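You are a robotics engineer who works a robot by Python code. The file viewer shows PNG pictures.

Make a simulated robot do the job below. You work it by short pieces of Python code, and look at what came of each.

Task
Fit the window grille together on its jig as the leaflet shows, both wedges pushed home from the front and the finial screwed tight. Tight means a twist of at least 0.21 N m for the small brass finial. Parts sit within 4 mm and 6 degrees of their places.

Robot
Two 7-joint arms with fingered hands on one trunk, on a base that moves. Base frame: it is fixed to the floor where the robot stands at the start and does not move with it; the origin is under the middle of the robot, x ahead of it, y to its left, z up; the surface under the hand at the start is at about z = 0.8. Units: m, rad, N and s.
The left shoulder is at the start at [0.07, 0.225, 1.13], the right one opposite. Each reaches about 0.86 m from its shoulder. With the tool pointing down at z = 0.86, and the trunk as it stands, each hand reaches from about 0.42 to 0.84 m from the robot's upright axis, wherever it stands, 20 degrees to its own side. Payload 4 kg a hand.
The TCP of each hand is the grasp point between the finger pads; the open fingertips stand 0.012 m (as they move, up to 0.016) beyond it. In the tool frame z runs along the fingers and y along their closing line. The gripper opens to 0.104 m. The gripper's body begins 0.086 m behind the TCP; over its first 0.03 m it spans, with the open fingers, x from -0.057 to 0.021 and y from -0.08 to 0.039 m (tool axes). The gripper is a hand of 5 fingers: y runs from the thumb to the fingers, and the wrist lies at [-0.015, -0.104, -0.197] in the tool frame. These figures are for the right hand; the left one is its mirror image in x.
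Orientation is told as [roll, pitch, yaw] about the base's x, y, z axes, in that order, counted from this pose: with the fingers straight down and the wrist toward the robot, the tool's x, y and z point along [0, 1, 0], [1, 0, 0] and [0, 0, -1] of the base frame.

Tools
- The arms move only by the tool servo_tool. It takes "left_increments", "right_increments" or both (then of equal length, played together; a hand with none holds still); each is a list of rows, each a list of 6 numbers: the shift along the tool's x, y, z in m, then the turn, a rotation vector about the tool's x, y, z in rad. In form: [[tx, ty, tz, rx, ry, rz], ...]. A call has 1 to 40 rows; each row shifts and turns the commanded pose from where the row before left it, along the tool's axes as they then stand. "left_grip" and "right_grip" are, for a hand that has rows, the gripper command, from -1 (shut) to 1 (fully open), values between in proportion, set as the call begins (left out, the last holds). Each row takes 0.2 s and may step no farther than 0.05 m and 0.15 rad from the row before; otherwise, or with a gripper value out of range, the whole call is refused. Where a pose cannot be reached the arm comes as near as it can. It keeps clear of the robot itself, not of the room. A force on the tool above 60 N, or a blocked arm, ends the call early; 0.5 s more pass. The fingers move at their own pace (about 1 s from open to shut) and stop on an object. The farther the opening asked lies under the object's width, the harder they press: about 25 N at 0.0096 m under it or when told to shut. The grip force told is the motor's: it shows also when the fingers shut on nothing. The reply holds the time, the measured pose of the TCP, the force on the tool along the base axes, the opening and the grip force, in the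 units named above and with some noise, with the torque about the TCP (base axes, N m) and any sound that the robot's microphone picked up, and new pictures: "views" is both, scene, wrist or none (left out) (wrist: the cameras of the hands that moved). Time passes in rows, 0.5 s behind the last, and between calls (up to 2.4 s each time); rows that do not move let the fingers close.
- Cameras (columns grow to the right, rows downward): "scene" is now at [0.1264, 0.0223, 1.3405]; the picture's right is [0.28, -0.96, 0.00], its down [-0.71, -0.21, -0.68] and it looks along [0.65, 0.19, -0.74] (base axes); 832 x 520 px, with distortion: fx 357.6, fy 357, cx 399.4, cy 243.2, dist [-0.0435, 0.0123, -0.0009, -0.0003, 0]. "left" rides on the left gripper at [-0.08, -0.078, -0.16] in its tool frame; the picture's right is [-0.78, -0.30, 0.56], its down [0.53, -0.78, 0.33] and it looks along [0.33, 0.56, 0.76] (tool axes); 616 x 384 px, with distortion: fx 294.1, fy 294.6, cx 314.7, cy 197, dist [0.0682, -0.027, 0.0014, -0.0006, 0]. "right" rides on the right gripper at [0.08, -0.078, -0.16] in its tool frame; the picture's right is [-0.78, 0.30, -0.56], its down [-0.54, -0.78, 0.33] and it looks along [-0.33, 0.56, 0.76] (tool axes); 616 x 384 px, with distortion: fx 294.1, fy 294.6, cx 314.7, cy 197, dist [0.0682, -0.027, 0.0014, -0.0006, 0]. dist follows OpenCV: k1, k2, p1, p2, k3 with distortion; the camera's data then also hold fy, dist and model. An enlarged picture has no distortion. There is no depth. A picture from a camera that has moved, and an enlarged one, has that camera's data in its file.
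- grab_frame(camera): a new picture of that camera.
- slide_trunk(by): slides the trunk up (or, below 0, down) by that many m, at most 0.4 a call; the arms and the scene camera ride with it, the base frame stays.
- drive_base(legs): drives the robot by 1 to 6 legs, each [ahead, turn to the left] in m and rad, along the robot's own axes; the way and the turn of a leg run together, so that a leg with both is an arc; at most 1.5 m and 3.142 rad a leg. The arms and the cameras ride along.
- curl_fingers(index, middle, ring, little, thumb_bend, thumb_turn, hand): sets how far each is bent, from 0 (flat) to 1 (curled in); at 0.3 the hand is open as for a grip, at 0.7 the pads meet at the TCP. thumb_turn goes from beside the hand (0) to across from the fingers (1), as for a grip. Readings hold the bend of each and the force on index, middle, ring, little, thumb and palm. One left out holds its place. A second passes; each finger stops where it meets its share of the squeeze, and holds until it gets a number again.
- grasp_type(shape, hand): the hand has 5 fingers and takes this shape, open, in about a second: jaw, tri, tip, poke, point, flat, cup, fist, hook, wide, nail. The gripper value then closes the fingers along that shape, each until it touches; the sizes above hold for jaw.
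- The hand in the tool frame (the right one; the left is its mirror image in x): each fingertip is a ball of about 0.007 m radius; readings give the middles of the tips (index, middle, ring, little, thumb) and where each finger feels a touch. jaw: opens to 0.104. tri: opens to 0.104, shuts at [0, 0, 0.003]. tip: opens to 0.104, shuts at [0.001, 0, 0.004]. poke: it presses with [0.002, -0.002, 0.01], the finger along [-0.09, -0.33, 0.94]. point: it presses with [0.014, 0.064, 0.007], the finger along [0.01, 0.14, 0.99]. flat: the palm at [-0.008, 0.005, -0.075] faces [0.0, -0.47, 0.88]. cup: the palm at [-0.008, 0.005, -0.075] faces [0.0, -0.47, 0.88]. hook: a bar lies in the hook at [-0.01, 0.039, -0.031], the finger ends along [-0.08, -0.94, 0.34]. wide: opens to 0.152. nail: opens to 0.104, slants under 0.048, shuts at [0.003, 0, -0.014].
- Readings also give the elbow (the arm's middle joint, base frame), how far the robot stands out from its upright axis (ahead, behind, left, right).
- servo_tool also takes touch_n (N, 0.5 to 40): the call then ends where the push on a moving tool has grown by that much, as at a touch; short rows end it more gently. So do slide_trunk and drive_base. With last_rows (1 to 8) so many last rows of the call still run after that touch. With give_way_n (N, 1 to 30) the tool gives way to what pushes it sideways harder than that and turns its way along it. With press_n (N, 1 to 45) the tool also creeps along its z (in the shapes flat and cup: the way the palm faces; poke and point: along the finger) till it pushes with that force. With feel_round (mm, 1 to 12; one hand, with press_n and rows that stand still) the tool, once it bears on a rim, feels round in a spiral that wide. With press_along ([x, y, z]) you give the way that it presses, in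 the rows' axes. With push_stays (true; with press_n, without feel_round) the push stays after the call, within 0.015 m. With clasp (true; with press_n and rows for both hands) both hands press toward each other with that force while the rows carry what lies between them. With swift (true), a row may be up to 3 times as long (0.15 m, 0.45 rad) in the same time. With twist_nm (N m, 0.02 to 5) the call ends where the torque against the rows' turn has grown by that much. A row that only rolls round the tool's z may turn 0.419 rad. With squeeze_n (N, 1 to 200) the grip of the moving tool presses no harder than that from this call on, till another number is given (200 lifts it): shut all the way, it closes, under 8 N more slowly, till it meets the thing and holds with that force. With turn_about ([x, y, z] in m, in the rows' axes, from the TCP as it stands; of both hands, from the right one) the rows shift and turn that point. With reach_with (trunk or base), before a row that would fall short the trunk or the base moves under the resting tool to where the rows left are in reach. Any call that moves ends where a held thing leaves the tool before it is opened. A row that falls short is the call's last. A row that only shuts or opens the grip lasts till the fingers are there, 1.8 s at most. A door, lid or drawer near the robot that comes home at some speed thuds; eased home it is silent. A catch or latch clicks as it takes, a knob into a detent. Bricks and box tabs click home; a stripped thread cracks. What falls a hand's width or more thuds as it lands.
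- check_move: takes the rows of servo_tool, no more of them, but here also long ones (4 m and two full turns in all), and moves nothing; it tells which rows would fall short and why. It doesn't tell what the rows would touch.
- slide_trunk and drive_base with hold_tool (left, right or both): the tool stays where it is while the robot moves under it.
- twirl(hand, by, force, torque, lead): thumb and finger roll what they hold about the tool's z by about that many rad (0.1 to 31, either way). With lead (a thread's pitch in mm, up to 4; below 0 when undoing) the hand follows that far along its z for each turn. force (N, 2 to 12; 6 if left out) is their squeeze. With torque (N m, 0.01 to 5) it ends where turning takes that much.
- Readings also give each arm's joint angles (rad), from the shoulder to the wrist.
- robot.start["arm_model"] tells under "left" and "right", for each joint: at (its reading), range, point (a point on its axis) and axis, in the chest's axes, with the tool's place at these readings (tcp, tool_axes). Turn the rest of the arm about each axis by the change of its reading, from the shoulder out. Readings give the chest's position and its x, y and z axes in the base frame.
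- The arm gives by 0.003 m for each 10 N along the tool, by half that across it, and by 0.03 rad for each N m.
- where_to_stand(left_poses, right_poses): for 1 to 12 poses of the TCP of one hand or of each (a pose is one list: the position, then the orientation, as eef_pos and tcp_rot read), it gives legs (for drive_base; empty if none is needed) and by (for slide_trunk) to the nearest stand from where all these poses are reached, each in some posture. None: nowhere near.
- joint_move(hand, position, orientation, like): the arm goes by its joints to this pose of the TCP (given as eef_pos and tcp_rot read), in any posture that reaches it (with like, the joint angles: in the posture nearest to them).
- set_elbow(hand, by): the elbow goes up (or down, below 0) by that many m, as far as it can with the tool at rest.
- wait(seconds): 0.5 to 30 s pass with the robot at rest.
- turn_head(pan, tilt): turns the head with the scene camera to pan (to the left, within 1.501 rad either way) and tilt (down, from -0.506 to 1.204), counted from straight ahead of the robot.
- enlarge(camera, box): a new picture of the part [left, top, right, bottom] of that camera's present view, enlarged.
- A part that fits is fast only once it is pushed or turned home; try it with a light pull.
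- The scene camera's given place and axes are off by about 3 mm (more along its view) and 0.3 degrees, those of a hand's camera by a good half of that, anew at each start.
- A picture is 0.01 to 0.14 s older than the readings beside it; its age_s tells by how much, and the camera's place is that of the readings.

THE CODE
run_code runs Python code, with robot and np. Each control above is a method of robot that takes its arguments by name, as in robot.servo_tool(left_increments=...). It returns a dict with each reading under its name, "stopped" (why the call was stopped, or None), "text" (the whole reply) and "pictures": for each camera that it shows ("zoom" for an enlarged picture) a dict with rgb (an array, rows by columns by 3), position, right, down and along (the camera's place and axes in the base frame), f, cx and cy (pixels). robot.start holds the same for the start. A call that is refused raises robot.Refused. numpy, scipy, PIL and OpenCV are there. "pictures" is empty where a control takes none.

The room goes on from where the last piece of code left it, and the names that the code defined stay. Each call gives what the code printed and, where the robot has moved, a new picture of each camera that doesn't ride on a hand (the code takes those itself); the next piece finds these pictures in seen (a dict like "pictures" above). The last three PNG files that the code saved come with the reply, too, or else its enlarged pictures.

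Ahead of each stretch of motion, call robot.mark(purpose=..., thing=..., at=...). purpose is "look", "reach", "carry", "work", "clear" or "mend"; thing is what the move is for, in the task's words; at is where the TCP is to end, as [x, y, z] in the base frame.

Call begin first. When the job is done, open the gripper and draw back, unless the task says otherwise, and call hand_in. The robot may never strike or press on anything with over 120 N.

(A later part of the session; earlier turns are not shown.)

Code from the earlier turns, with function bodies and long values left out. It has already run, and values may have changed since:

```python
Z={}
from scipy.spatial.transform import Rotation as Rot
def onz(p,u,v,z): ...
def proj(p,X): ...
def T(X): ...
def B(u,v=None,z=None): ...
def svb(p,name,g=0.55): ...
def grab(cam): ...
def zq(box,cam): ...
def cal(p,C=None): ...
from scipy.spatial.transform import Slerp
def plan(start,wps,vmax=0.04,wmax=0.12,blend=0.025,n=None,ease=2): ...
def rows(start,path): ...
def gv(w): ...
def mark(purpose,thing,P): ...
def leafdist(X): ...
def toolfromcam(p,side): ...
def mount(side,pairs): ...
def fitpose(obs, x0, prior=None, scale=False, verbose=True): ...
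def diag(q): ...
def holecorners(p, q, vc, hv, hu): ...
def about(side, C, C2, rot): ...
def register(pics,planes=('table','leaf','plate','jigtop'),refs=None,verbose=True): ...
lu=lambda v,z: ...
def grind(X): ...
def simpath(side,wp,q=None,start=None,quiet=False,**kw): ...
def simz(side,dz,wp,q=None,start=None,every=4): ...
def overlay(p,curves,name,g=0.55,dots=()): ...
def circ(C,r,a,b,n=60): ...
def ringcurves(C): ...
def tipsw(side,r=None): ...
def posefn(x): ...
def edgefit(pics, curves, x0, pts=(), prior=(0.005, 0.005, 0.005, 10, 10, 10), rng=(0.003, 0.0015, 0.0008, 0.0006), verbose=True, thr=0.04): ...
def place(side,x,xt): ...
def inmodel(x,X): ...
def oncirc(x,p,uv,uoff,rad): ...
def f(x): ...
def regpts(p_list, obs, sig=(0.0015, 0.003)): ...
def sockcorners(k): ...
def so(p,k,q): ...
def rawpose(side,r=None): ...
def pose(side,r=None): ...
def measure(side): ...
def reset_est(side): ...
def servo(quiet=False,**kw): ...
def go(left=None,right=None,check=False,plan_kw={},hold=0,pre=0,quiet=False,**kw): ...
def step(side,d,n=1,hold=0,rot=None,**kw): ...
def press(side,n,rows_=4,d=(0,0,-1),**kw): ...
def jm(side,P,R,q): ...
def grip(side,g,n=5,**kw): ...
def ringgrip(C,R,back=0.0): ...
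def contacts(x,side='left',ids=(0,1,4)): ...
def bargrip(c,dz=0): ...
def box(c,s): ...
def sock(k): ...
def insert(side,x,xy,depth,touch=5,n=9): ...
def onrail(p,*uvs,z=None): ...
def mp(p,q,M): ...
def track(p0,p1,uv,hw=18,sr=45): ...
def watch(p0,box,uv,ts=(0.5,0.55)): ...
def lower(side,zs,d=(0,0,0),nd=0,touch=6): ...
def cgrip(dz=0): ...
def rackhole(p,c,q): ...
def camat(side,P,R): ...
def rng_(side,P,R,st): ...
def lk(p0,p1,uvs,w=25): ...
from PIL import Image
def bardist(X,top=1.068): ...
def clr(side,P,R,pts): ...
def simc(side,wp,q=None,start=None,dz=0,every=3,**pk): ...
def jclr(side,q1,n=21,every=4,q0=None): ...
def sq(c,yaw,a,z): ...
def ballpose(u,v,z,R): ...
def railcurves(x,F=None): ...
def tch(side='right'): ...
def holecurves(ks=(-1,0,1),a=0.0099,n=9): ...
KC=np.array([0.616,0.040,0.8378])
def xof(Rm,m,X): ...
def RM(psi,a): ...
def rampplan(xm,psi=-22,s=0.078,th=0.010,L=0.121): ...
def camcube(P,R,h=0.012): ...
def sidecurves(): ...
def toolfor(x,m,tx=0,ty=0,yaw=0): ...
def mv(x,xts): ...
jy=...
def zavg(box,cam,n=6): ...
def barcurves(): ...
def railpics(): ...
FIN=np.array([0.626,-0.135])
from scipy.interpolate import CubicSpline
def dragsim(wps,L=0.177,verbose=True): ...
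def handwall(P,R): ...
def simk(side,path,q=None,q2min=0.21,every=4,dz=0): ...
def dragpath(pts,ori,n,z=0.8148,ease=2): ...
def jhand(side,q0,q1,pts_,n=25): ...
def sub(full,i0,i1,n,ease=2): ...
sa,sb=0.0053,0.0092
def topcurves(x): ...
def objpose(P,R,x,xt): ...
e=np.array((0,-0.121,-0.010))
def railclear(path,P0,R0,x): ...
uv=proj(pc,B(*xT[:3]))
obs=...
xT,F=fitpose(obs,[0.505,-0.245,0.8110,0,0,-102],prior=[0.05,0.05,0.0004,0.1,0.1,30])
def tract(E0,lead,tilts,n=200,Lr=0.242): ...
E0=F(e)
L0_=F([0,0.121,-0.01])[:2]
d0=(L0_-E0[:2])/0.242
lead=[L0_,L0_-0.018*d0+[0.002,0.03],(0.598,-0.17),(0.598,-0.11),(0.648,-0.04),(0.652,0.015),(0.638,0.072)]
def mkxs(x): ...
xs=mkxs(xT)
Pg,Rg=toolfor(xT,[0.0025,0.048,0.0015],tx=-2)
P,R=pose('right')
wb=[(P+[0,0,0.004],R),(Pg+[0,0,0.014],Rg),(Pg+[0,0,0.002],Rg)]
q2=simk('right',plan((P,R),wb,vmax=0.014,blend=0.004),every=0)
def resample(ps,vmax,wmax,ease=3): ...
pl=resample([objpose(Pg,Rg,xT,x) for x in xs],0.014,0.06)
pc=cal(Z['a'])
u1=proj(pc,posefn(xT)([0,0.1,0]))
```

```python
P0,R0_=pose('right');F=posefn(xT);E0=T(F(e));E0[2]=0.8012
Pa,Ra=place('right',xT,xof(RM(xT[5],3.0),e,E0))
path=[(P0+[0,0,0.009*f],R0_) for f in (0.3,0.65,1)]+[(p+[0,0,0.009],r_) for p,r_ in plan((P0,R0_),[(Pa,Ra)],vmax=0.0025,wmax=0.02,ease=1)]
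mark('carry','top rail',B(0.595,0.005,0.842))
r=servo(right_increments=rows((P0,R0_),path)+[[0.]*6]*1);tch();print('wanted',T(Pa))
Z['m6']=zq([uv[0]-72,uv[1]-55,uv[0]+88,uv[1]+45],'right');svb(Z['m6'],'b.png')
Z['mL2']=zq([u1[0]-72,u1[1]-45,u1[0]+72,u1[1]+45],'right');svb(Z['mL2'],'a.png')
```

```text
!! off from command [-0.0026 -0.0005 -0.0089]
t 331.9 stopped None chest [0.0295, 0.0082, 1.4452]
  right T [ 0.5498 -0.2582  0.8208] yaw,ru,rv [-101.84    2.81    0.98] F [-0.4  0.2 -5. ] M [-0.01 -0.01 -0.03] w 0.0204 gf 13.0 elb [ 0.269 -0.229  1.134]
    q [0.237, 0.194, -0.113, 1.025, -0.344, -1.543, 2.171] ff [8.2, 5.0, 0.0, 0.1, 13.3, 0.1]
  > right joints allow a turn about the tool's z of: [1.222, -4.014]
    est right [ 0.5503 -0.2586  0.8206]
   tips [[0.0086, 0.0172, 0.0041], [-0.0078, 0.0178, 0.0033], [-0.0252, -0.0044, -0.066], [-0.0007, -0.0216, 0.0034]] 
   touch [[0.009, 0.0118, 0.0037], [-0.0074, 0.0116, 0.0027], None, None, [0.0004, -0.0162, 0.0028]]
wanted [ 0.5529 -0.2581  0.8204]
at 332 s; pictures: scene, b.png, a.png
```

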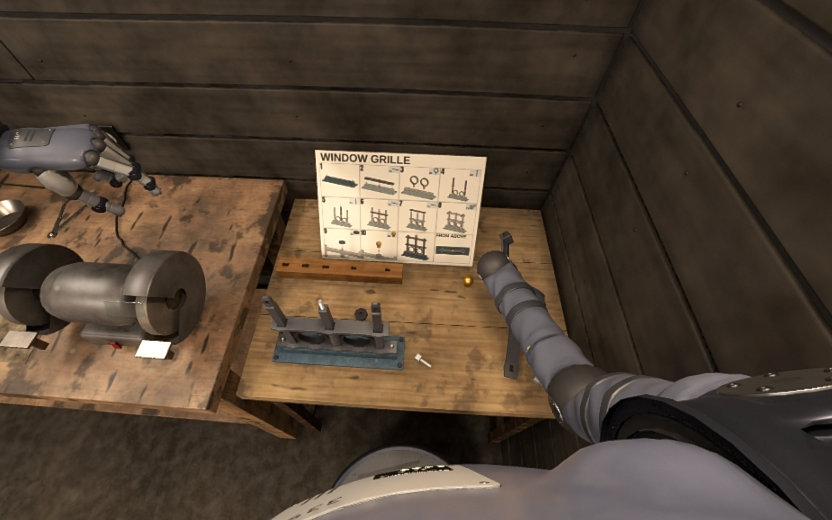

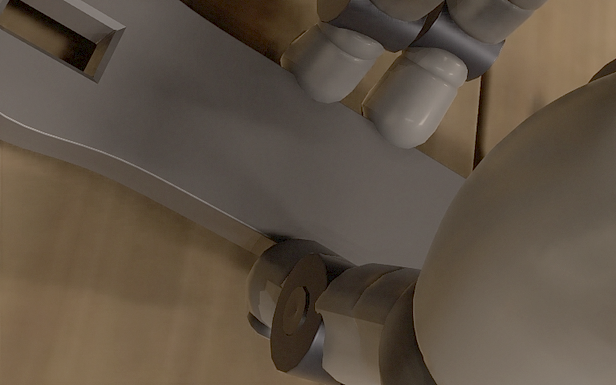

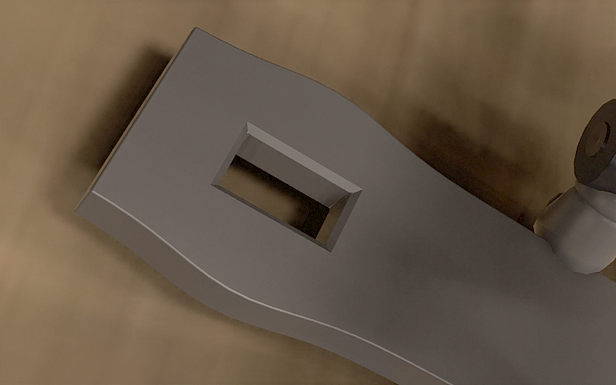

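```python
xn=xof(RM(xT[5],2.8),e,E0+[-0.001,0,-0.0006]);xs=mkxs(xn);P0,R0_=pose('right')
ps_=[objpose(P0,R0_,xn,x) for x in xs]
ps_=[(p,r_@Rot.from_euler('y',0.9*min(1,i/15),degrees=True).as_matrix()) for i,(p,r_) in enumerate(ps_)]
pl=resample(ps_,0.013,0.055);simk('right',pl,every=0);railclear(pl,P0,R0_,xn)
rw=rows((P0,R0_),pl);print(len(rw),robot.check_move(right_increments=rw)['text'][:60])
r=servo(right_increments=rw);tch()
Z['m7']=zq([uv[0]-72,uv[1]-55,uv[0]+88,uv[1]+45],'right');svb(Z['m7'],'b.png')
Z['mL3']=zq([u1[0]-96,u1[1]-60,u1[0]+96,u1[1]+60],'right');overlay(Z['mL3'],topcurves(xs[-1]),'a.png',dots=[(B(*KC),0.001)])
```

```text
min cam,wrist,fore,wall,margin,handwall [0.079 0.029 0.028 0.029 0.458 0.077] n 29 q [ 0.29  0.16 -0.68  1.17 -0.37 -1.1   1.77]
fin,w2,w1,w1tip,rack,wall,table [ 0.017  0.028  0.1    0.109  0.009  0.093 -0.003]
29 every row is in reach
right fingertips at the last pose, as 
t 338.0 stopped None chest [0.0295, 0.0085, 1.4451]
  right T [0.5959 0.0037 0.8512] yaw,ru,rv [-34.28  13.75   1.12] F [ 0.1  0.2 -3.5] M [-0.    0.02 -0.02] w 0.0205 gf 13.0 elb [ 0.273 -0.206  1.134]
    q [0.283, 0.161, -0.672, 1.183, -0.365, -1.098, 1.758] ff [7.8, 5.2, 0.0, 0.1, 12.5, 0.0]
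  > right joints allow a turn about the tool's z of: [1.396, -2.793]
    est right [0.5953 0.0037 0.8502]
   tips [[0.0084, 0.0154, 0.0045], [-0.009, 0.0166, 0.0029], [-0.0252, -0.0044, -0.066], [-0.0007, -0.0216, 0.0034]] 
   touch [[0.0095, 0.0126, 0.0037], [-0.0085, 0.0121, 0.0046], None, None, [0.0009, -0.0157, 0.0036]]
at 338 s; pictures: scene, b.png, a.png
```

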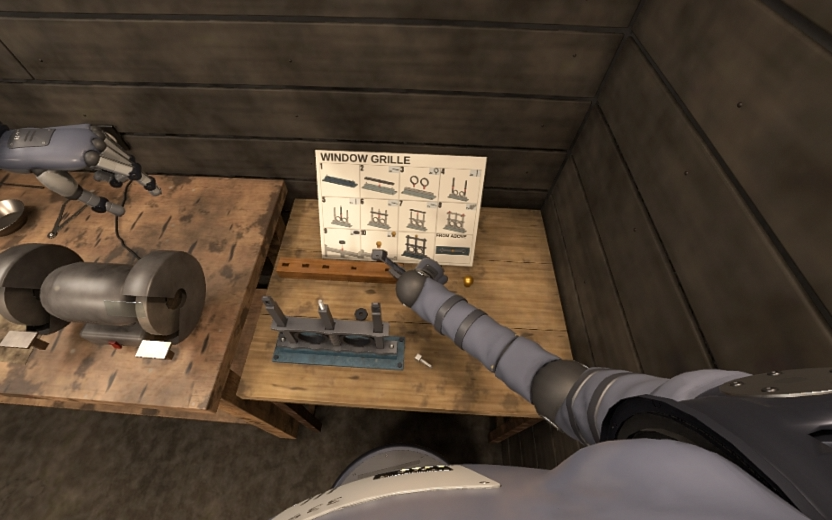

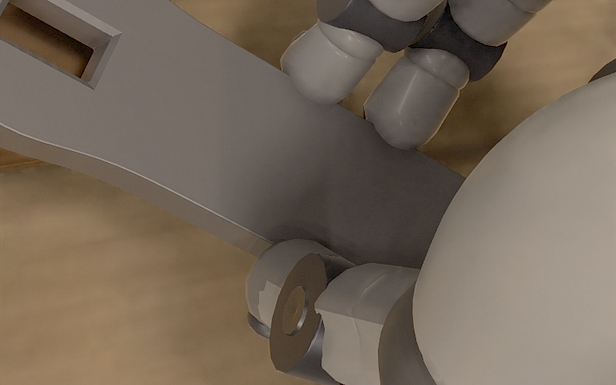

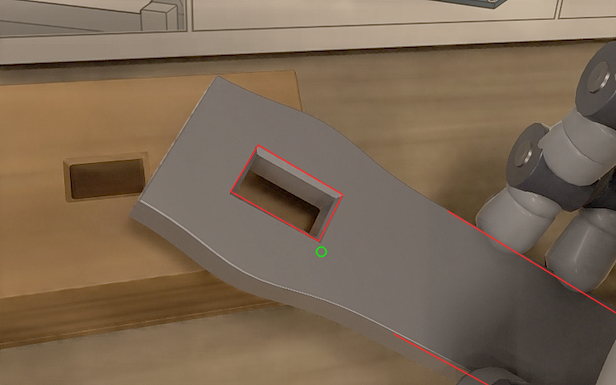

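```python
x3=xs[-1];Fx=posefn(x3);E1=T(Fx(e));d=T(Fx([0,1,0])-Fx([0,0,0]));psi=-np.degrees(np.arctan2(d[0],d[1]))
xt=xof(RM(psi,10.35),e,E1)
Pt,Rt_=place('right',x3,xof(RM(psi,9.6),e,E1))
r=go(right=[(Pt,Rt_)],plan_kw=dict(vmax=0.002,wmax=0.02,ease=1),hold=2);tch()
if r['right_wrist_force'][2]>-1.5:
    r=grip('right',gv(0.04),3);tch()
Z['mL4']=zq([u1[0]-96,u1[1]-60,u1[0]+96,u1[1]+60],'right');overlay(Z['mL4'],topcurves(xt),'a.png',dots=[(B(*KC),0.001)])
Z['a']=grab('right');overlay(Z['a'],topcurves(xt),'b.png')
```

```text
t 339.7 stopped None chest [0.029, 0.0084, 1.4451]
  right T [0.5971 0.0052 0.8443] yaw,ru,rv [-34.21  10.77   1.05] F [-0.5  0.  -1.9] M [ 0.02 -0.03  0.02] w 0.0209 gf 13.4 elb [ 0.282 -0.194  1.137]
    q [0.319, 0.129, -0.677, 1.11, -0.361, -1.114, 1.733] ff [7.9, 5.2, 0.0, 0.0, 13.0, 0.0]
  > right joints allow a turn about the tool's z of: [1.222, -2.618]
    est right [0.5971 0.0054 0.8431]
   tips [[0.0079, 0.0154, 0.0035], [-0.009, 0.0166, 0.0029], [-0.0252, -0.0044, -0.066], [-0.0007, -0.0216, 0.0034]] 
   touch [[0.0085, 0.0117, 0.0037], [-0.0083, 0.0118, 0.0024], None, None, [0.0, -0.0164, 0.0035]]
at 340 s; pictures: scene, a.png, b.png
```

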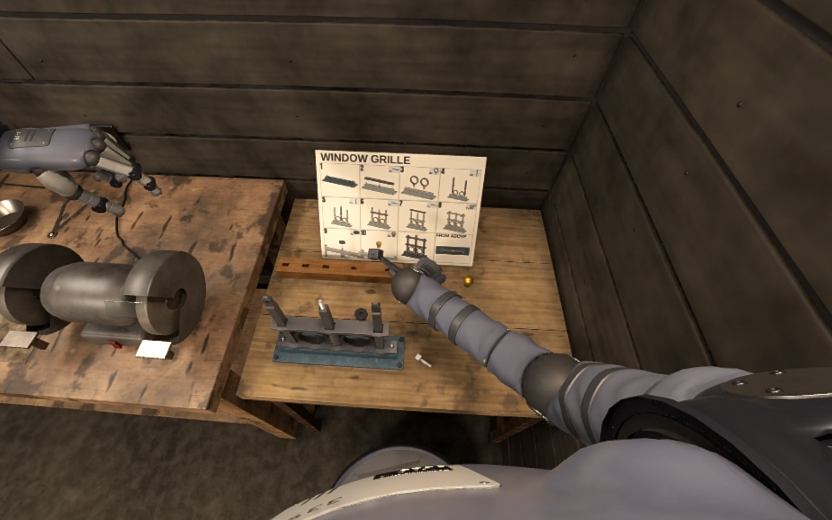

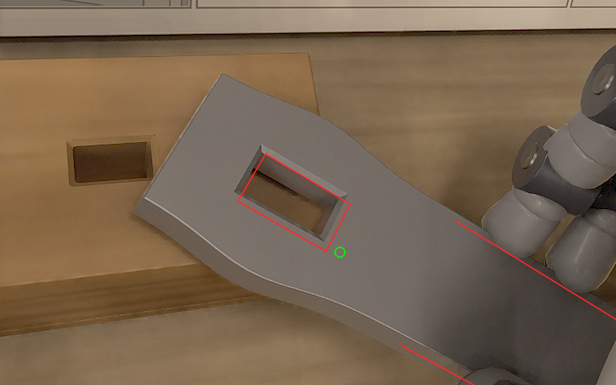

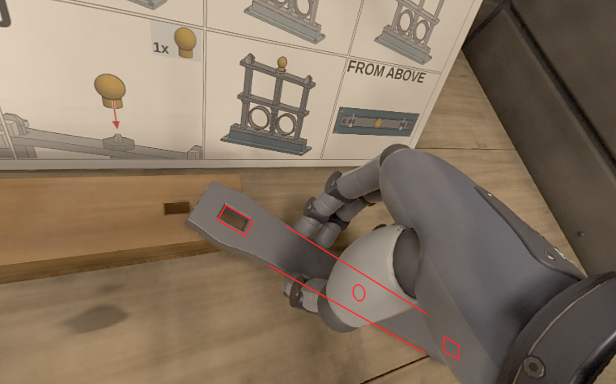

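```python
r=grip('right',gv(0.04),3);tch()
Z['mL4']=zq([u1[0]-96,u1[1]-60,u1[0]+96,u1[1]+60],'right');overlay(Z['mL4'],[],'a.png',dots=[(B(*KC),0.001)])
```

```text
t 341.5 stopped None chest [0.03, 0.0085, 1.4443]
  right T [0.5964 0.0051 0.8416] yaw,ru,rv [-34.23  10.77   1.17] F [-0.3  0.4  0. ] M [-0.02  0.01 -0.03] w 0.0412 gf 0.1 elb [ 0.279 -0.191  1.138]
    q [0.318, 0.129, -0.677, 1.108, -0.363, -1.112, 1.735] ff [0.1, 0.0, 0.0, 0.0, 0.0, 0.0]
  > right joints allow a turn about the tool's z of: [1.222, -2.618]
    est right [0.5971 0.0054 0.8431]
   tips [[0.0079, 0.0272, 0.0041], [-0.009, 0.0269, 0.0037], [-0.0249, -0.0069, -0.0562], [0.0002, -0.0279, 0.0031]] 
   touch None
at 342 s; pictures: scene, a.png
```

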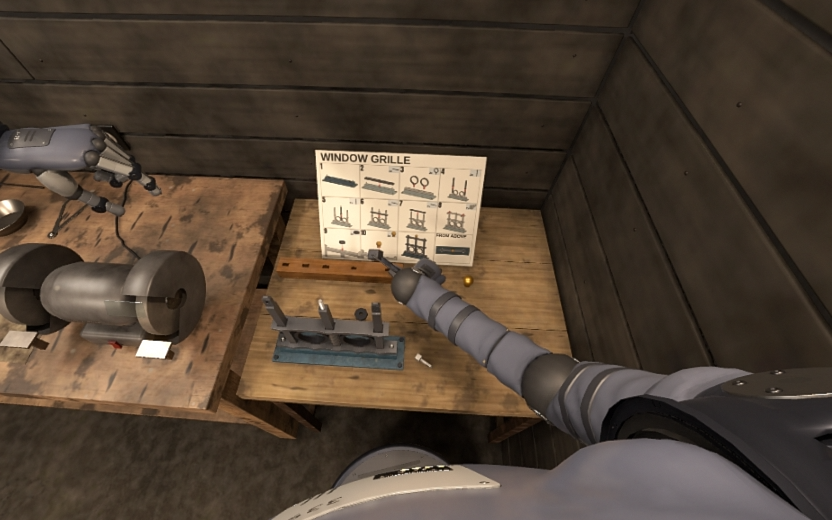

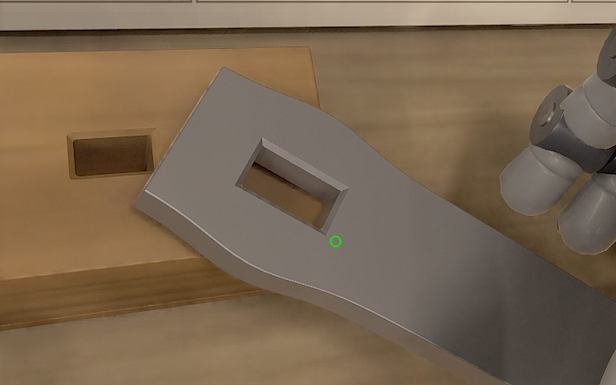

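```python
obs=[(Z['mL4'],262,138,(sa,0.1+sb,0)),(Z['mL4'],349,189,(sa,0.1-sb,0)),(Z['mL4'],326,235,(-sa,0.1-sb,0)),(Z['mL4'],235,183,(-sa,0.1+sb,0))]
xr,F=fitpose(obs,xt,prior=[0.004,0.004,0.0004,0.15,0.2,0.7])
reset_est('right')
Pg,Rg=toolfor(xr,[0.0015,0,-0.0045])
simk('right',plan(pose('right'),[(Pg,Rg)]),every=0)
mark('reach','top rail',Pg)
r=go(right=[(Pg,Rg)],plan_kw=dict(vmax=0.012,ease=2));tch()
Z['m8']=zq([uv[0]-72,uv[1]-55,uv[0]+88,uv[1]+45],'right');overlay(Z['m8'],topcurves(xr),'a.png',dots=[(X,0.007) for X in tipsw('right')])
Z['a']=grab('right');overlay(Z['a'],topcurves(xr),'b.png')
```

```text
pose [  0.5684  -0.0323   0.8323  10.049   -3.0718 -33.9881] sd [0.0008 0.0005 0.0004 0.1494 0.1999 0.5297]
 res mm [0.28 0.19 0.3  0.28]
 min cam,wrist,fore,wall,margin,handwall [0.07  0.031 0.029 0.068 0.552 0.27 ] n 3 q [ 0.21  0.21 -0.68  1.22 -0.39 -1.11  1.77]
t 343.1 stopped None chest [0.03, 0.0085, 1.4443]
  right T [ 0.5701 -0.0326  0.8273] yaw,ru,rv [-34.09  10.37   0.12] F [-0.5 -0.5  0.1] M [-0.   -0.01  0.02] w 0.0412 gf 0.1 elb [ 0.254 -0.225  1.129]
    q [0.211, 0.204, -0.668, 1.213, -0.394, -1.1, 1.758] ff [0.1, 0.0, 0.1, 0.0, 0.1, 0.1]
  > right joints allow a turn about the tool's z of: [1.571, -2.967]
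    est right [ 0.5699 -0.0326  0.8276]
   tips [[0.0079, 0.0272, 0.0041], [-0.009, 0.0269, 0.0037], [-0.0253, -0.0074, -0.0556], [0.0002, -0.0279, 0.0031]] 
   touch None
at 343 s; pictures: scene, a.png, b.png
```

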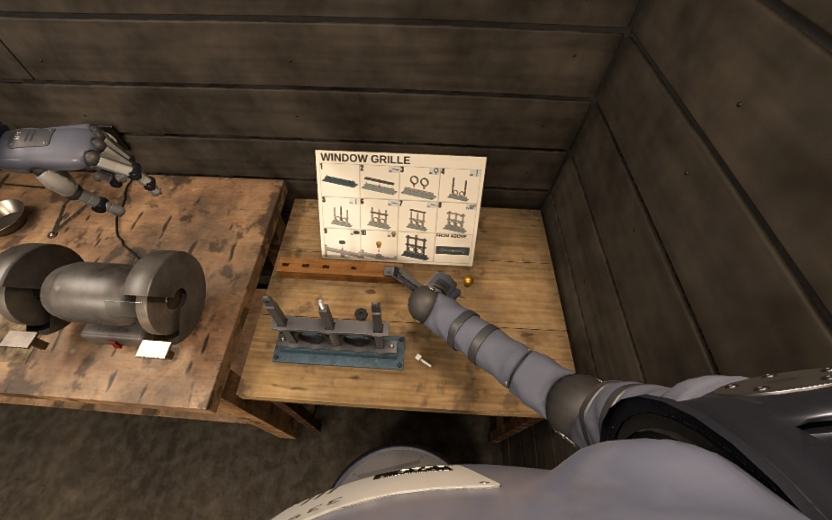

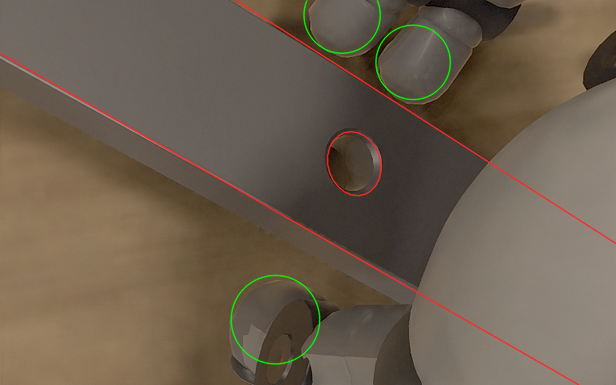

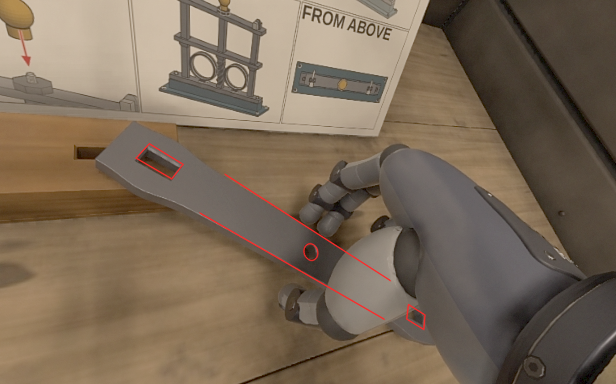

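```python
r=grip('right',-1,6,squeeze_n=16);tch()
print(inmodel(xr,pose('right')[0]+np.array([t for t in r['right_touch'] if t is not None])@pose('right')[1].T))
Z['m9']=zq([uv[0]-72,uv[1]-55,uv[0]+88,uv[1]+45],'right')
xa=xof(RM(-30,7),(0,0,0),[0.570,-0.034,0.856]);xb=[0.568,-0.036,0.88,0,0,-20]
car=[[0.55,-0.02,0.97,0,0,-8],[0.527,0.06,1.06,0,0,-1],[0.49,0.15,1.107,0,0,jy],[0.4274,0.1775,1.107,0,0,jy],[0.4274,0.1775,1.096,0,0,jy]]
wp=mv(xr,[xa,xb]);simk('right',plan(pose('right'),wp),every=0)
mark('carry','top rail',B(0.4274,0.1775,1.041))
r=go(right=wp,plan_kw=dict(vmax=0.008,wmax=0.04,ease=3,blend=0.006));tch()
Z['m10']=zq([uv[0]-72,uv[1]-55,uv[0]+88,uv[1]+45],'right');overlay(Z['m10'],topcurves(xb),'a.png');overlay(Z['m9'],topcurves(xr),'c.png')
Z['a']=grab('right');overlay(Z['a'],topcurves(xb),'b.png')
```

```text
t 345.2 stopped None chest [0.03, 0.0087, 1.4443]
  right T [ 0.5701 -0.0322  0.8271] yaw,ru,rv [-34.15  10.37   0.12] F [-1.1 -0.2 -1.2] M [ 0.   -0.02  0.01] w 0.0237 gf 16.5 elb [ 0.254 -0.226  1.13 ]
    q [0.211, 0.202, -0.668, 1.211, -0.394, -1.101, 1.759] ff [7.1, 7.0, 0.0, 0.0, 14.6, 0.0]
  > right joints allow a turn about the tool's z of: [1.571, -2.967]
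    est right [ 0.5699 -0.0326  0.8276]
   tips [[0.0092, 0.0193, 0.0042], [-0.0076, 0.0185, 0.0029], [-0.0256, -0.0062, -0.0628], [0.0003, -0.0181, 0.0032]] 
   touch [[0.0086, 0.0136, 0.0038], [-0.0082, 0.0151, 0.0024], None, None, [0.0007, -0.013, 0.0033]]
[[ 0.0149  0.0084 -0.0085]
 [ 0.0164 -0.0084 -0.0071]
 [-0.0117  0.0005 -0.008 ]]
 min cam,wrist,fore,wall,margin,handwall [0.058 0.045 0.044 0.045 0.62  0.27 ] n 5 q [ 0.25  0.29 -0.73  1.41 -0.26 -1.26  1.41]
t 347.9 stopped None chest [0.0301, 0.0091, 1.445]
  right T [ 0.5699 -0.0356  0.8747] yaw,ru,rv [-20.32   0.29  -0.06] F [ 0.5 -1.2 -5. ] M [ 0.   -0.02  0.04] w 0.0235 gf 16.3 elb [ 0.276 -0.252  1.139]
    q [0.26, 0.298, -0.744, 1.403, -0.25, -1.264, 1.429] ff [6.6, 6.9, 0.0, 0.0, 13.6, 0.1]
  > right joints allow a turn about the tool's z of: [1.745, -1.396]
    est right [ 0.5693 -0.0359  0.8751]
   tips [[0.0092, 0.0193, 0.0042], [-0.008, 0.0198, 0.0039], [-0.0251, -0.0045, -0.0652], [0.0003, -0.0181, 0.0032]] 
   touch [[0.0089, 0.0139, 0.0045], [-0.0083, 0.0146, 0.0038], None, None, [-0.0003, -0.0135, 0.0033]]
at 348 s; pictures: scene, a.png, c.png, b.png
```

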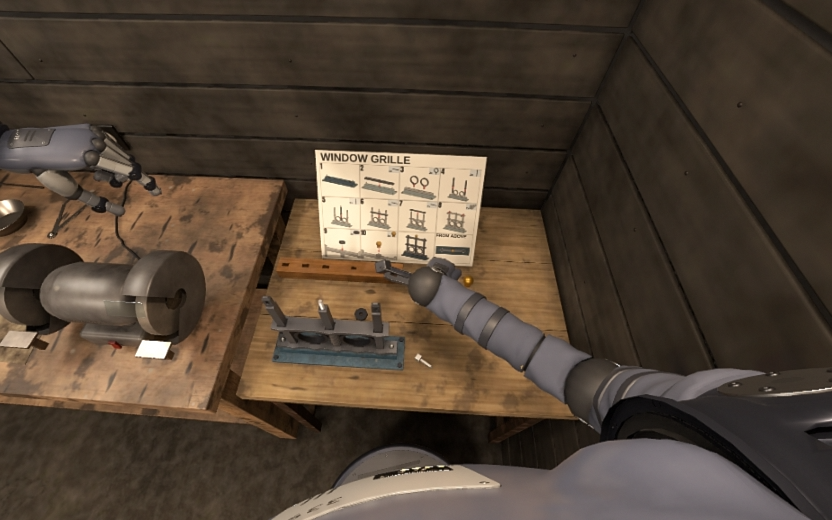

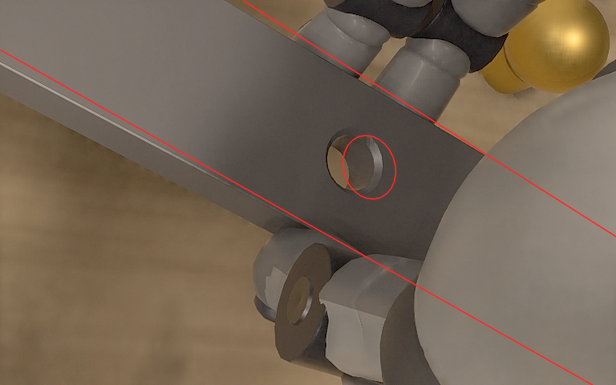

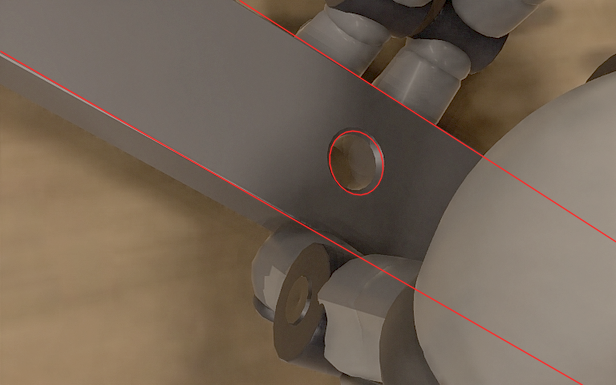

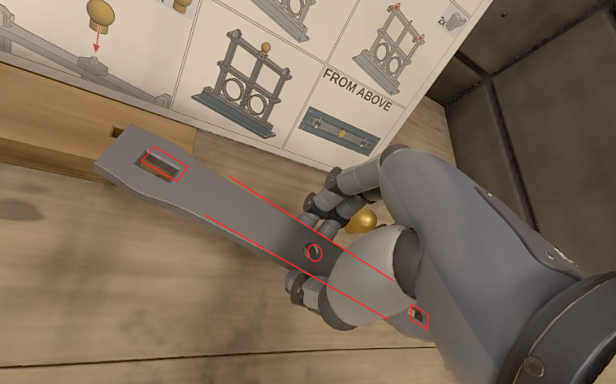

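```python
wp=mv(xb,car);simk('right',plan(pose('right'),wp),every=0)
r=go(right=wp,plan_kw=dict(vmax=0.02,wmax=0.05,ease=6,blend=0.025));tch()
Z['hL']=zq([80,115,240,215],'right');Z['hM']=zq([240,220,368,300],'right');Z['hR']=zq([380,290,460,350],'right');Z['lL']=zq([420,130,520,290],'left')
overlay(Z['hL'],barcurves(),'a.png');overlay(Z['hM'],barcurves(),'b.png');
im=np.hstack([overlay(Z['hR'],[],None),overlay(Z['lL'],[],None)]);Image.fromarray(im).save('c.png')
```

```text
min cam,wrist,fore,wall,margin,handwall [0.043 0.047 0.046 0.017 0.062 0.279] n 13 q [ 0.53 -0.02 -1.12  1.82 -0.18 -1.94  1.29]
t 353.8 stopped None chest [0.0297, 0.0093, 1.4454]
  right T [0.4295 0.1771 1.0925] yaw,ru,rv [ 0.13 -0.06  0.  ] F [ 0.7 -0.5 -5.1] M [-0.01  0.01  0.02] w 0.0228 gf 15.9 elb [ 0.325 -0.124  1.166]
    q [0.543, -0.019, -1.126, 1.824, -0.166, -1.951, 1.304] ff [7.4, 6.9, 0.0, 0.0, 14.1, 0.1]
  > right joints allow a turn about the tool's z of: [0.0, -4.538]
    est right [0.4289 0.1775 1.092 ]
   tips [[0.0092, 0.0193, 0.0042], [-0.0088, 0.0193, 0.0033], [-0.0252, -0.0041, -0.0662], [0.0003, -0.0181, 0.0032]] 
   touch [[0.0093, 0.0149, 0.0048], [-0.0094, 0.0151, 0.0035], None, None, [0.0001, -0.0133, 0.0033]]
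at 354 s; pictures: scene, a.png, b.png, c.png
```

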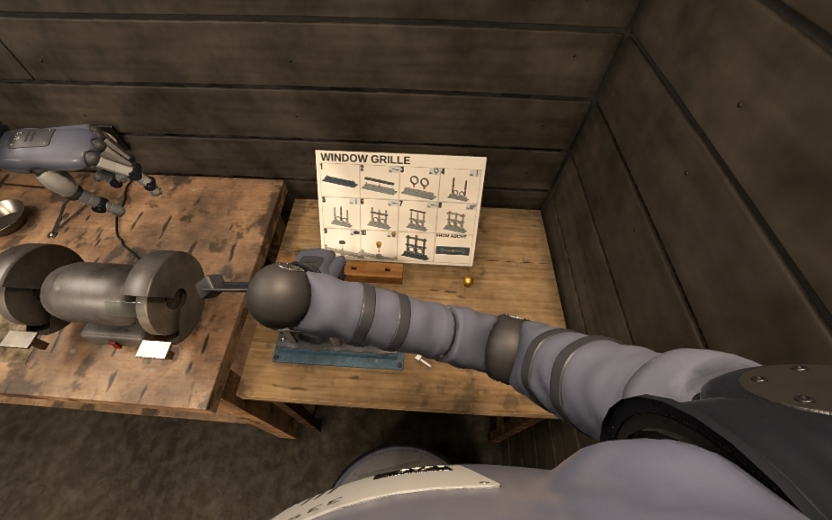

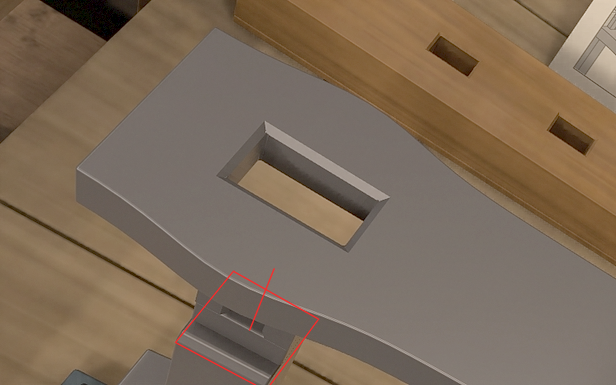

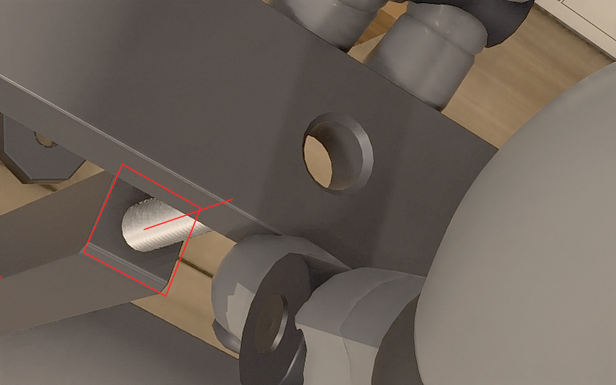

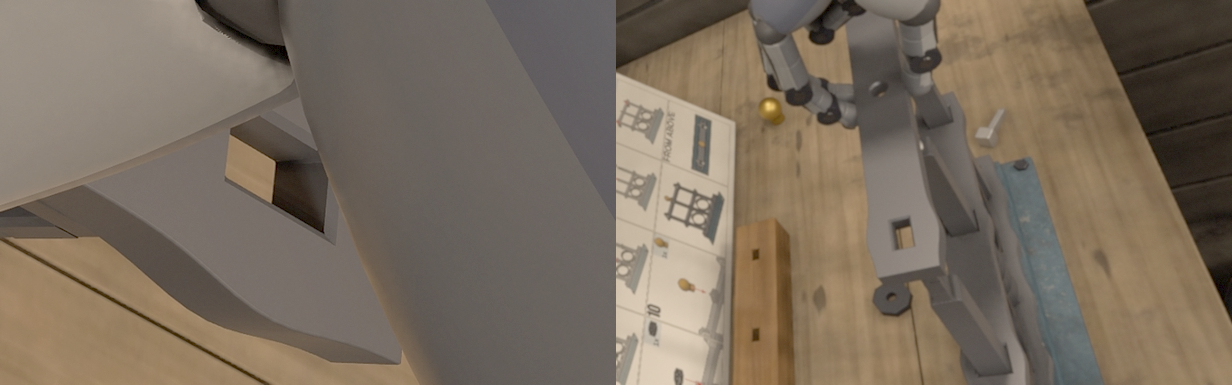

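```python
def fittop(pl_,pm,pr,x0,sa=0.0055,sb=0.0094):
    obs=[(Z['hL'],*pl_[0],(sa,0.1002+sb,0)),(Z['hL'],*pl_[1],(sa,0.1002-sb,0)),(Z['hL'],*pl_[2],(-sa,0.1002-sb,0)),(Z['hL'],*pl_[3],(-sa,0.1002+sb,0)),
     (Z['hM'],*pm,(0,0,0)),(Z['hM'],*pm,(0,0,0)),(Z['hR'],*pr[0],(-sa,-0.1002+sb,0)),(Z['hR'],*pr[1],(-sa,-0.1002-sb,0))]
    x,F=fitpose(obs,x0,prior=[0.005,0.005,0.005,5,1.5,5])
    for k in(1,0,-1): print(k,F([0,k*0.1002,0]).round(4))
    return x,F
xh,F=fittop([(264,120),(391,198),(349,253),(216,176)],(338,152),[(224,177),(335,246)],car[-1])
print('rail top in tool',pose('right')[1].T@(B(*xh[:3])-rawpose('right')[0]))
Z['bL']=zq([116,180,176,218],'right');Z['bM']=zq([250,248,306,288],'right')
im=np.hstack([overlay(Z['bL'],barcurves(),None),overlay(Z['bM'],barcurves(),None)]);Image.fromarray(im).save('a.png')
overlay(Z['lL'],topcurves(xh)+barcurves(),'b.png')
```

```text
pose [ 0.4288  0.1779  1.0946 -0.899   0.6311  0.339 ] sd [0.0001 0.0001 0.0002 0.1868 1.3973 0.1064]
 res mm [0.16 0.21 0.11 0.04 0.04 0.04 0.21 0.25]
1 [0.4282 0.278  1.093 ]
0 [0.4288 0.1779 1.0946]
-1 [0.4294 0.0777 1.0962]
rail top in tool [ 0.0007 -0.0007 -0.0021]
at 354 s; pictures: a.png, b.png
```

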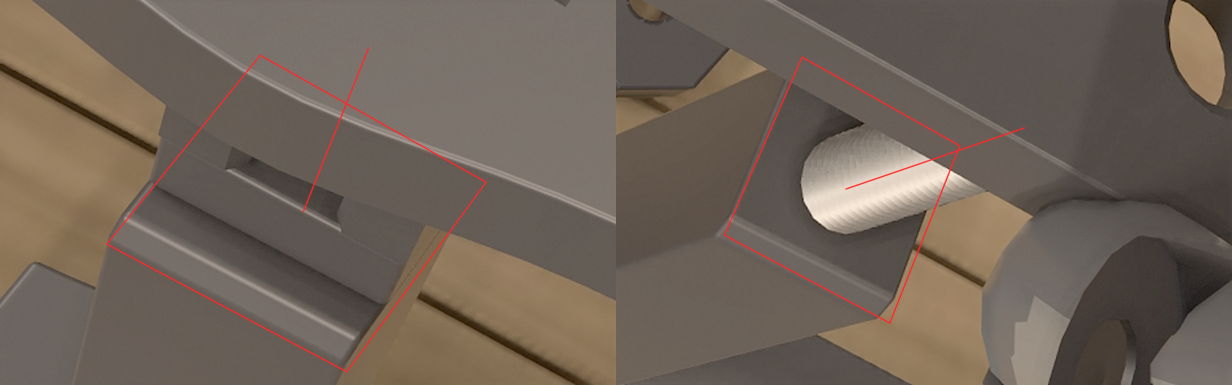

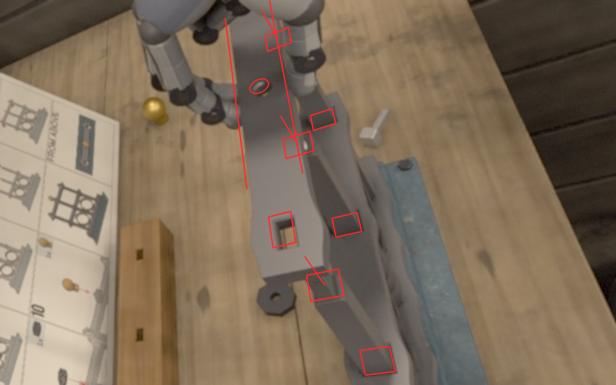

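```python
xh2=xh.copy();xh2[:3]+=[-0.0005,0.0004,0.001];xh2[4]=0.3
t1=[0.4277,0.178,1.086,0,0,0.35];t2=[0.4277,0.178,1.073,0,0,0.35]
r=go(right=mv(xh2,[t1,t2]),plan_kw=dict(vmax=0.004,wmax=0.02,ease=2,blend=0.002));tch()
Z['hL']=zq([120,138,200,188],'right');Z['hM']=zq([286,236,334,266],'right');Z['hR']=zq([392,298,440,338],'right')
svb(Z['hL'],'a.png');svb(Z['hM'],'b.png');svb(Z['hR'],'c.png')
```

```text
t 355.5 stopped None chest [0.0296, 0.0094, 1.4454]
  right T [0.4276 0.1786 1.0676] yaw,ru,rv [ 0.31  1.03 -0.34] F [-0.9  1.  -5.1] M [-0.02 -0.   -0.01] w 0.0228 gf 15.6 elb [ 0.315 -0.13   1.158]
    q [0.504, 0.002, -1.141, 1.798, -0.19, -1.874, 1.335] ff [7.2, 7.1, 0.1, 0.0, 14.3, 0.0]
  > right joints allow a turn about the tool's z of: [0.175, -4.538]
    est right [0.4282 0.178  1.0687]
   tips [[0.0092, 0.0193, 0.0042], [-0.0088, 0.0193, 0.0033], [-0.0252, -0.0041, -0.0662], [0.0003, -0.0181, 0.0032]] 
   touch [[0.0089, 0.0149, 0.0036], [-0.0092, 0.0151, 0.0038], None, None, [-0.0006, -0.0129, 0.0026]]
at 356 s; pictures: scene, a.png, b.png, c.png
```

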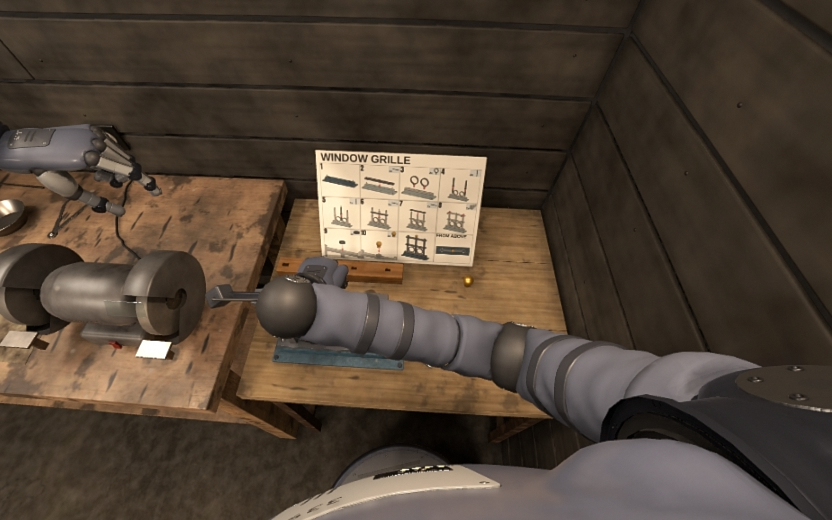

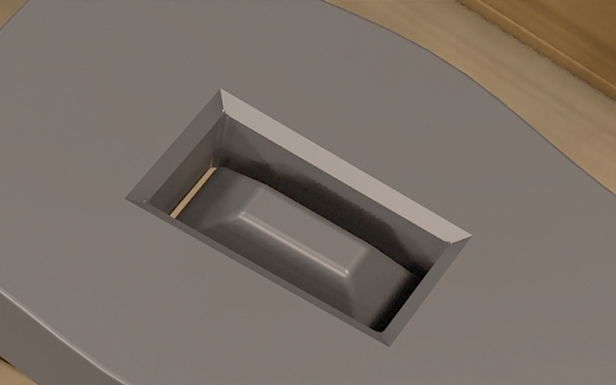

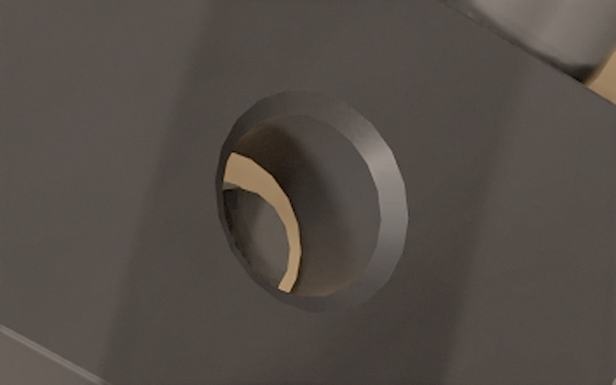

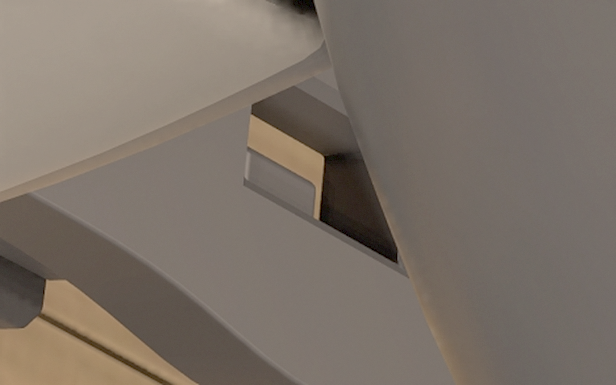

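```python
xh,F=fittop([(220,88),(472,236),(389,347),(124,199)],(311,201),[(243,185),(410,279)],t2)
tl=T(onz(cal(Z['hL']),307,230,1.0677));tm=T(onz(cal(Z['hM']),238,250,1.064));trc=T(onz(cal(Z['hR']),316,187,1.0677));tlc=T(onz(cal(Z['hL']),372,245,1.0677));tr=trc-(tlc-tl)
for k,t in zip((1,0,-1),(tl,tm,tr)): print(k,t.round(4),((t-F([0,k*0.1002,0]))*1e3).round(1))
```

```text
pose [ 0.4289  0.1792  1.0709 -1.0497  0.8597  0.7066] sd [0.0001 0.0001 0.0002 0.188  1.4441 0.0978]
 res mm [0.04 0.08 0.1  0.06 0.06 0.06 0.21 0.15]
1 [0.4276 0.2794 1.069 ]
0 [0.4289 0.1792 1.0709]
-1 [0.4301 0.079  1.0727]
1 [0.4276 0.2789 1.0677] [-0.  -0.4 -1.3]
0 [0.4277 0.1789 1.064 ] [-1.2 -0.3 -6.9]
-1 [0.4284 0.0789 1.0677] [-1.8 -0.2 -5. ]
at 356 s; pictures: none, as the robot has not moved
```

```python
P,R=pose('right');R2_=Rot.from_rotvec(np.radians(B(0.6,0,-0.4))).as_matrix()@R;P2_=P+B(-0.0007,-0.0004,0)
path=[(P+(P2_-P)*0.5,Rot.from_matrix([R,R2_]).mean().as_matrix()),(P2_,R2_)]+[(P2_-[0,0,z],R2_) for z in (0.0015,0.003,0.005,0.007,0.010,0.014,0.018,0.022,0.025,0.027,0.029,0.031)]
mark('carry','top rail',B(0.4277,0.178,1.042))
r=servo(right_increments=rows((P,R),path),touch_n=6);tch()
Z['hL']=zq([80,90,240,215],'right');Z['hM']=zq([240,200,368,300],'right');Z['lL']=zq([420,130,520,290],'left')
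svb(Z['hL'],'a.png');svb(Z['hM'],'b.png');svb(Z['lL'],'c.png')
```

```text
t 358.9 stopped stopped in row 14 (right hand): the force on the tool changed by as much as was asked; the commanded pose now lies on the row's line, as far along as the tool got chest [0.0298, 0.0094, 1.4449]
  right T [0.4284 0.1773 1.0436] yaw,ru,rv [-0.32  1.83 -0.17] F [ 0.6 -0.1 -2.6] M [-0.02  0.04 -0.02] w 0.0228 gf 15.9 elb [ 0.311 -0.141  1.155]
    q [0.476, 0.021, -1.159, 1.759, -0.201, -1.808, 1.377] ff [7.7, 6.7, 0.0, 0.0, 14.2, 0.0]
  > right joints allow a turn about the tool's z of: [0.349, -4.538]
  > stopped in row 14 (right hand): the force on the tool changed by as much as was asked; the commanded pose now lies on the row's line, as far along as the tool got
    est right [0.4284 0.1774 1.0437]
   tips [[0.01, 0.0186, 0.0038], [-0.0088, 0.0193, 0.0033], [-0.0252, -0.0041, -0.0662], [-0.0012, -0.0185, 0.0026]] 
   touch [[0.0087, 0.0135, 0.0039], [-0.0095, 0.0138, 0.0044], None, None, [-0.0007, -0.0141, 0.003]]
at 359 s; pictures: scene, a.png, b.png, c.png
```

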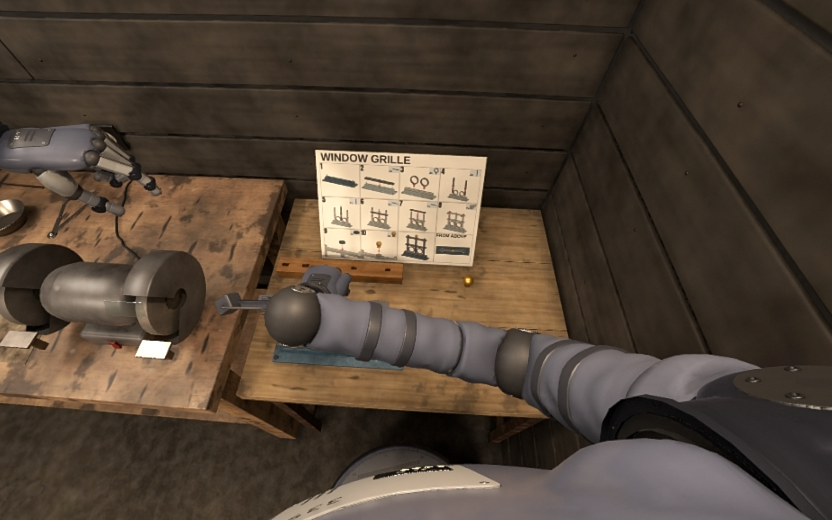

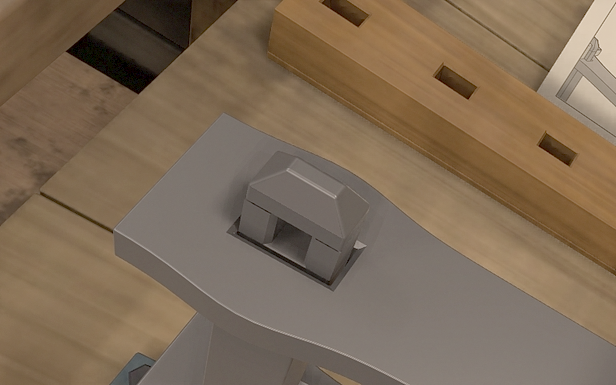

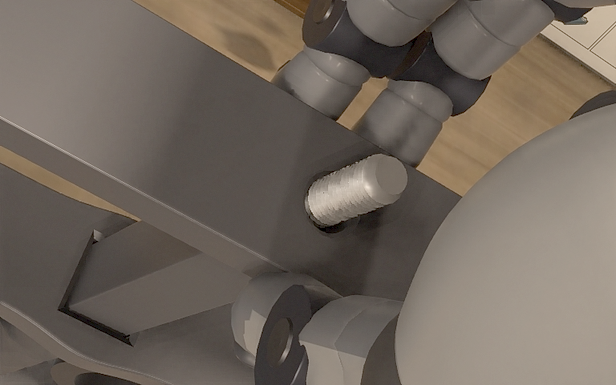

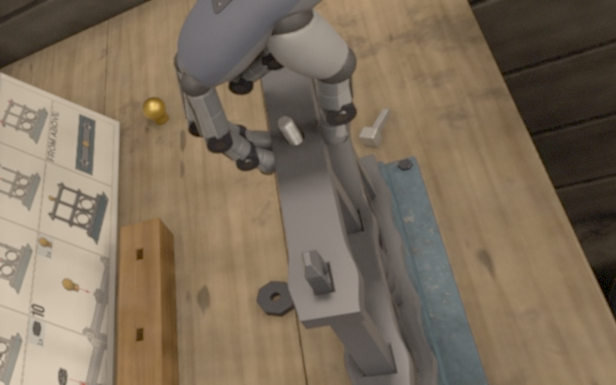

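```python
mark('clear','top rail',B(0.428,0.177,1.09))
r=grip('right',gv(0.045),3);tch()
Z['hL']=zq([125,130,205,190],'right');Z['hM']=zq([270,215,366,275],'right')
im=np.hstack([overlay(Z['hL'],[],None),overlay(Z['hM'],[],None)]);Image.fromarray(im).save('a.png')
svb(Z['wd1'],'b.png')
im=np.hstack([overlay(Z['wd1s'],[],None),overlay(Z['wd2s'],[],None)]);Image.fromarray(im).save('c.png')
```

```text
t 360.7 stopped None chest [0.0289, 0.0083, 1.4448]
  right T [0.426  0.1778 1.0435] yaw,ru,rv [-0.26  1.83 -0.17] F [0.9 0.5 0.5] M [-0.02  0.01 -0.01] w 0.0451 gf 0.0 elb [ 0.311 -0.141  1.155]
    q [0.475, 0.021, -1.159, 1.759, -0.202, -1.806, 1.379] ff [0.1, 0.0, 0.0, 0.0, 0.0, 0.0]
  > right joints allow a turn about the tool's z of: [0.349, -4.538]
    est right [0.4284 0.1774 1.0437]
   tips [[0.0081, 0.0303, 0.004], [-0.0086, 0.0303, 0.003], [-0.0256, -0.0071, -0.0559], [0.0005, -0.0309, 0.0034]] 
   touch None
at 361 s; pictures: scene, a.png, b.png, c.png
```

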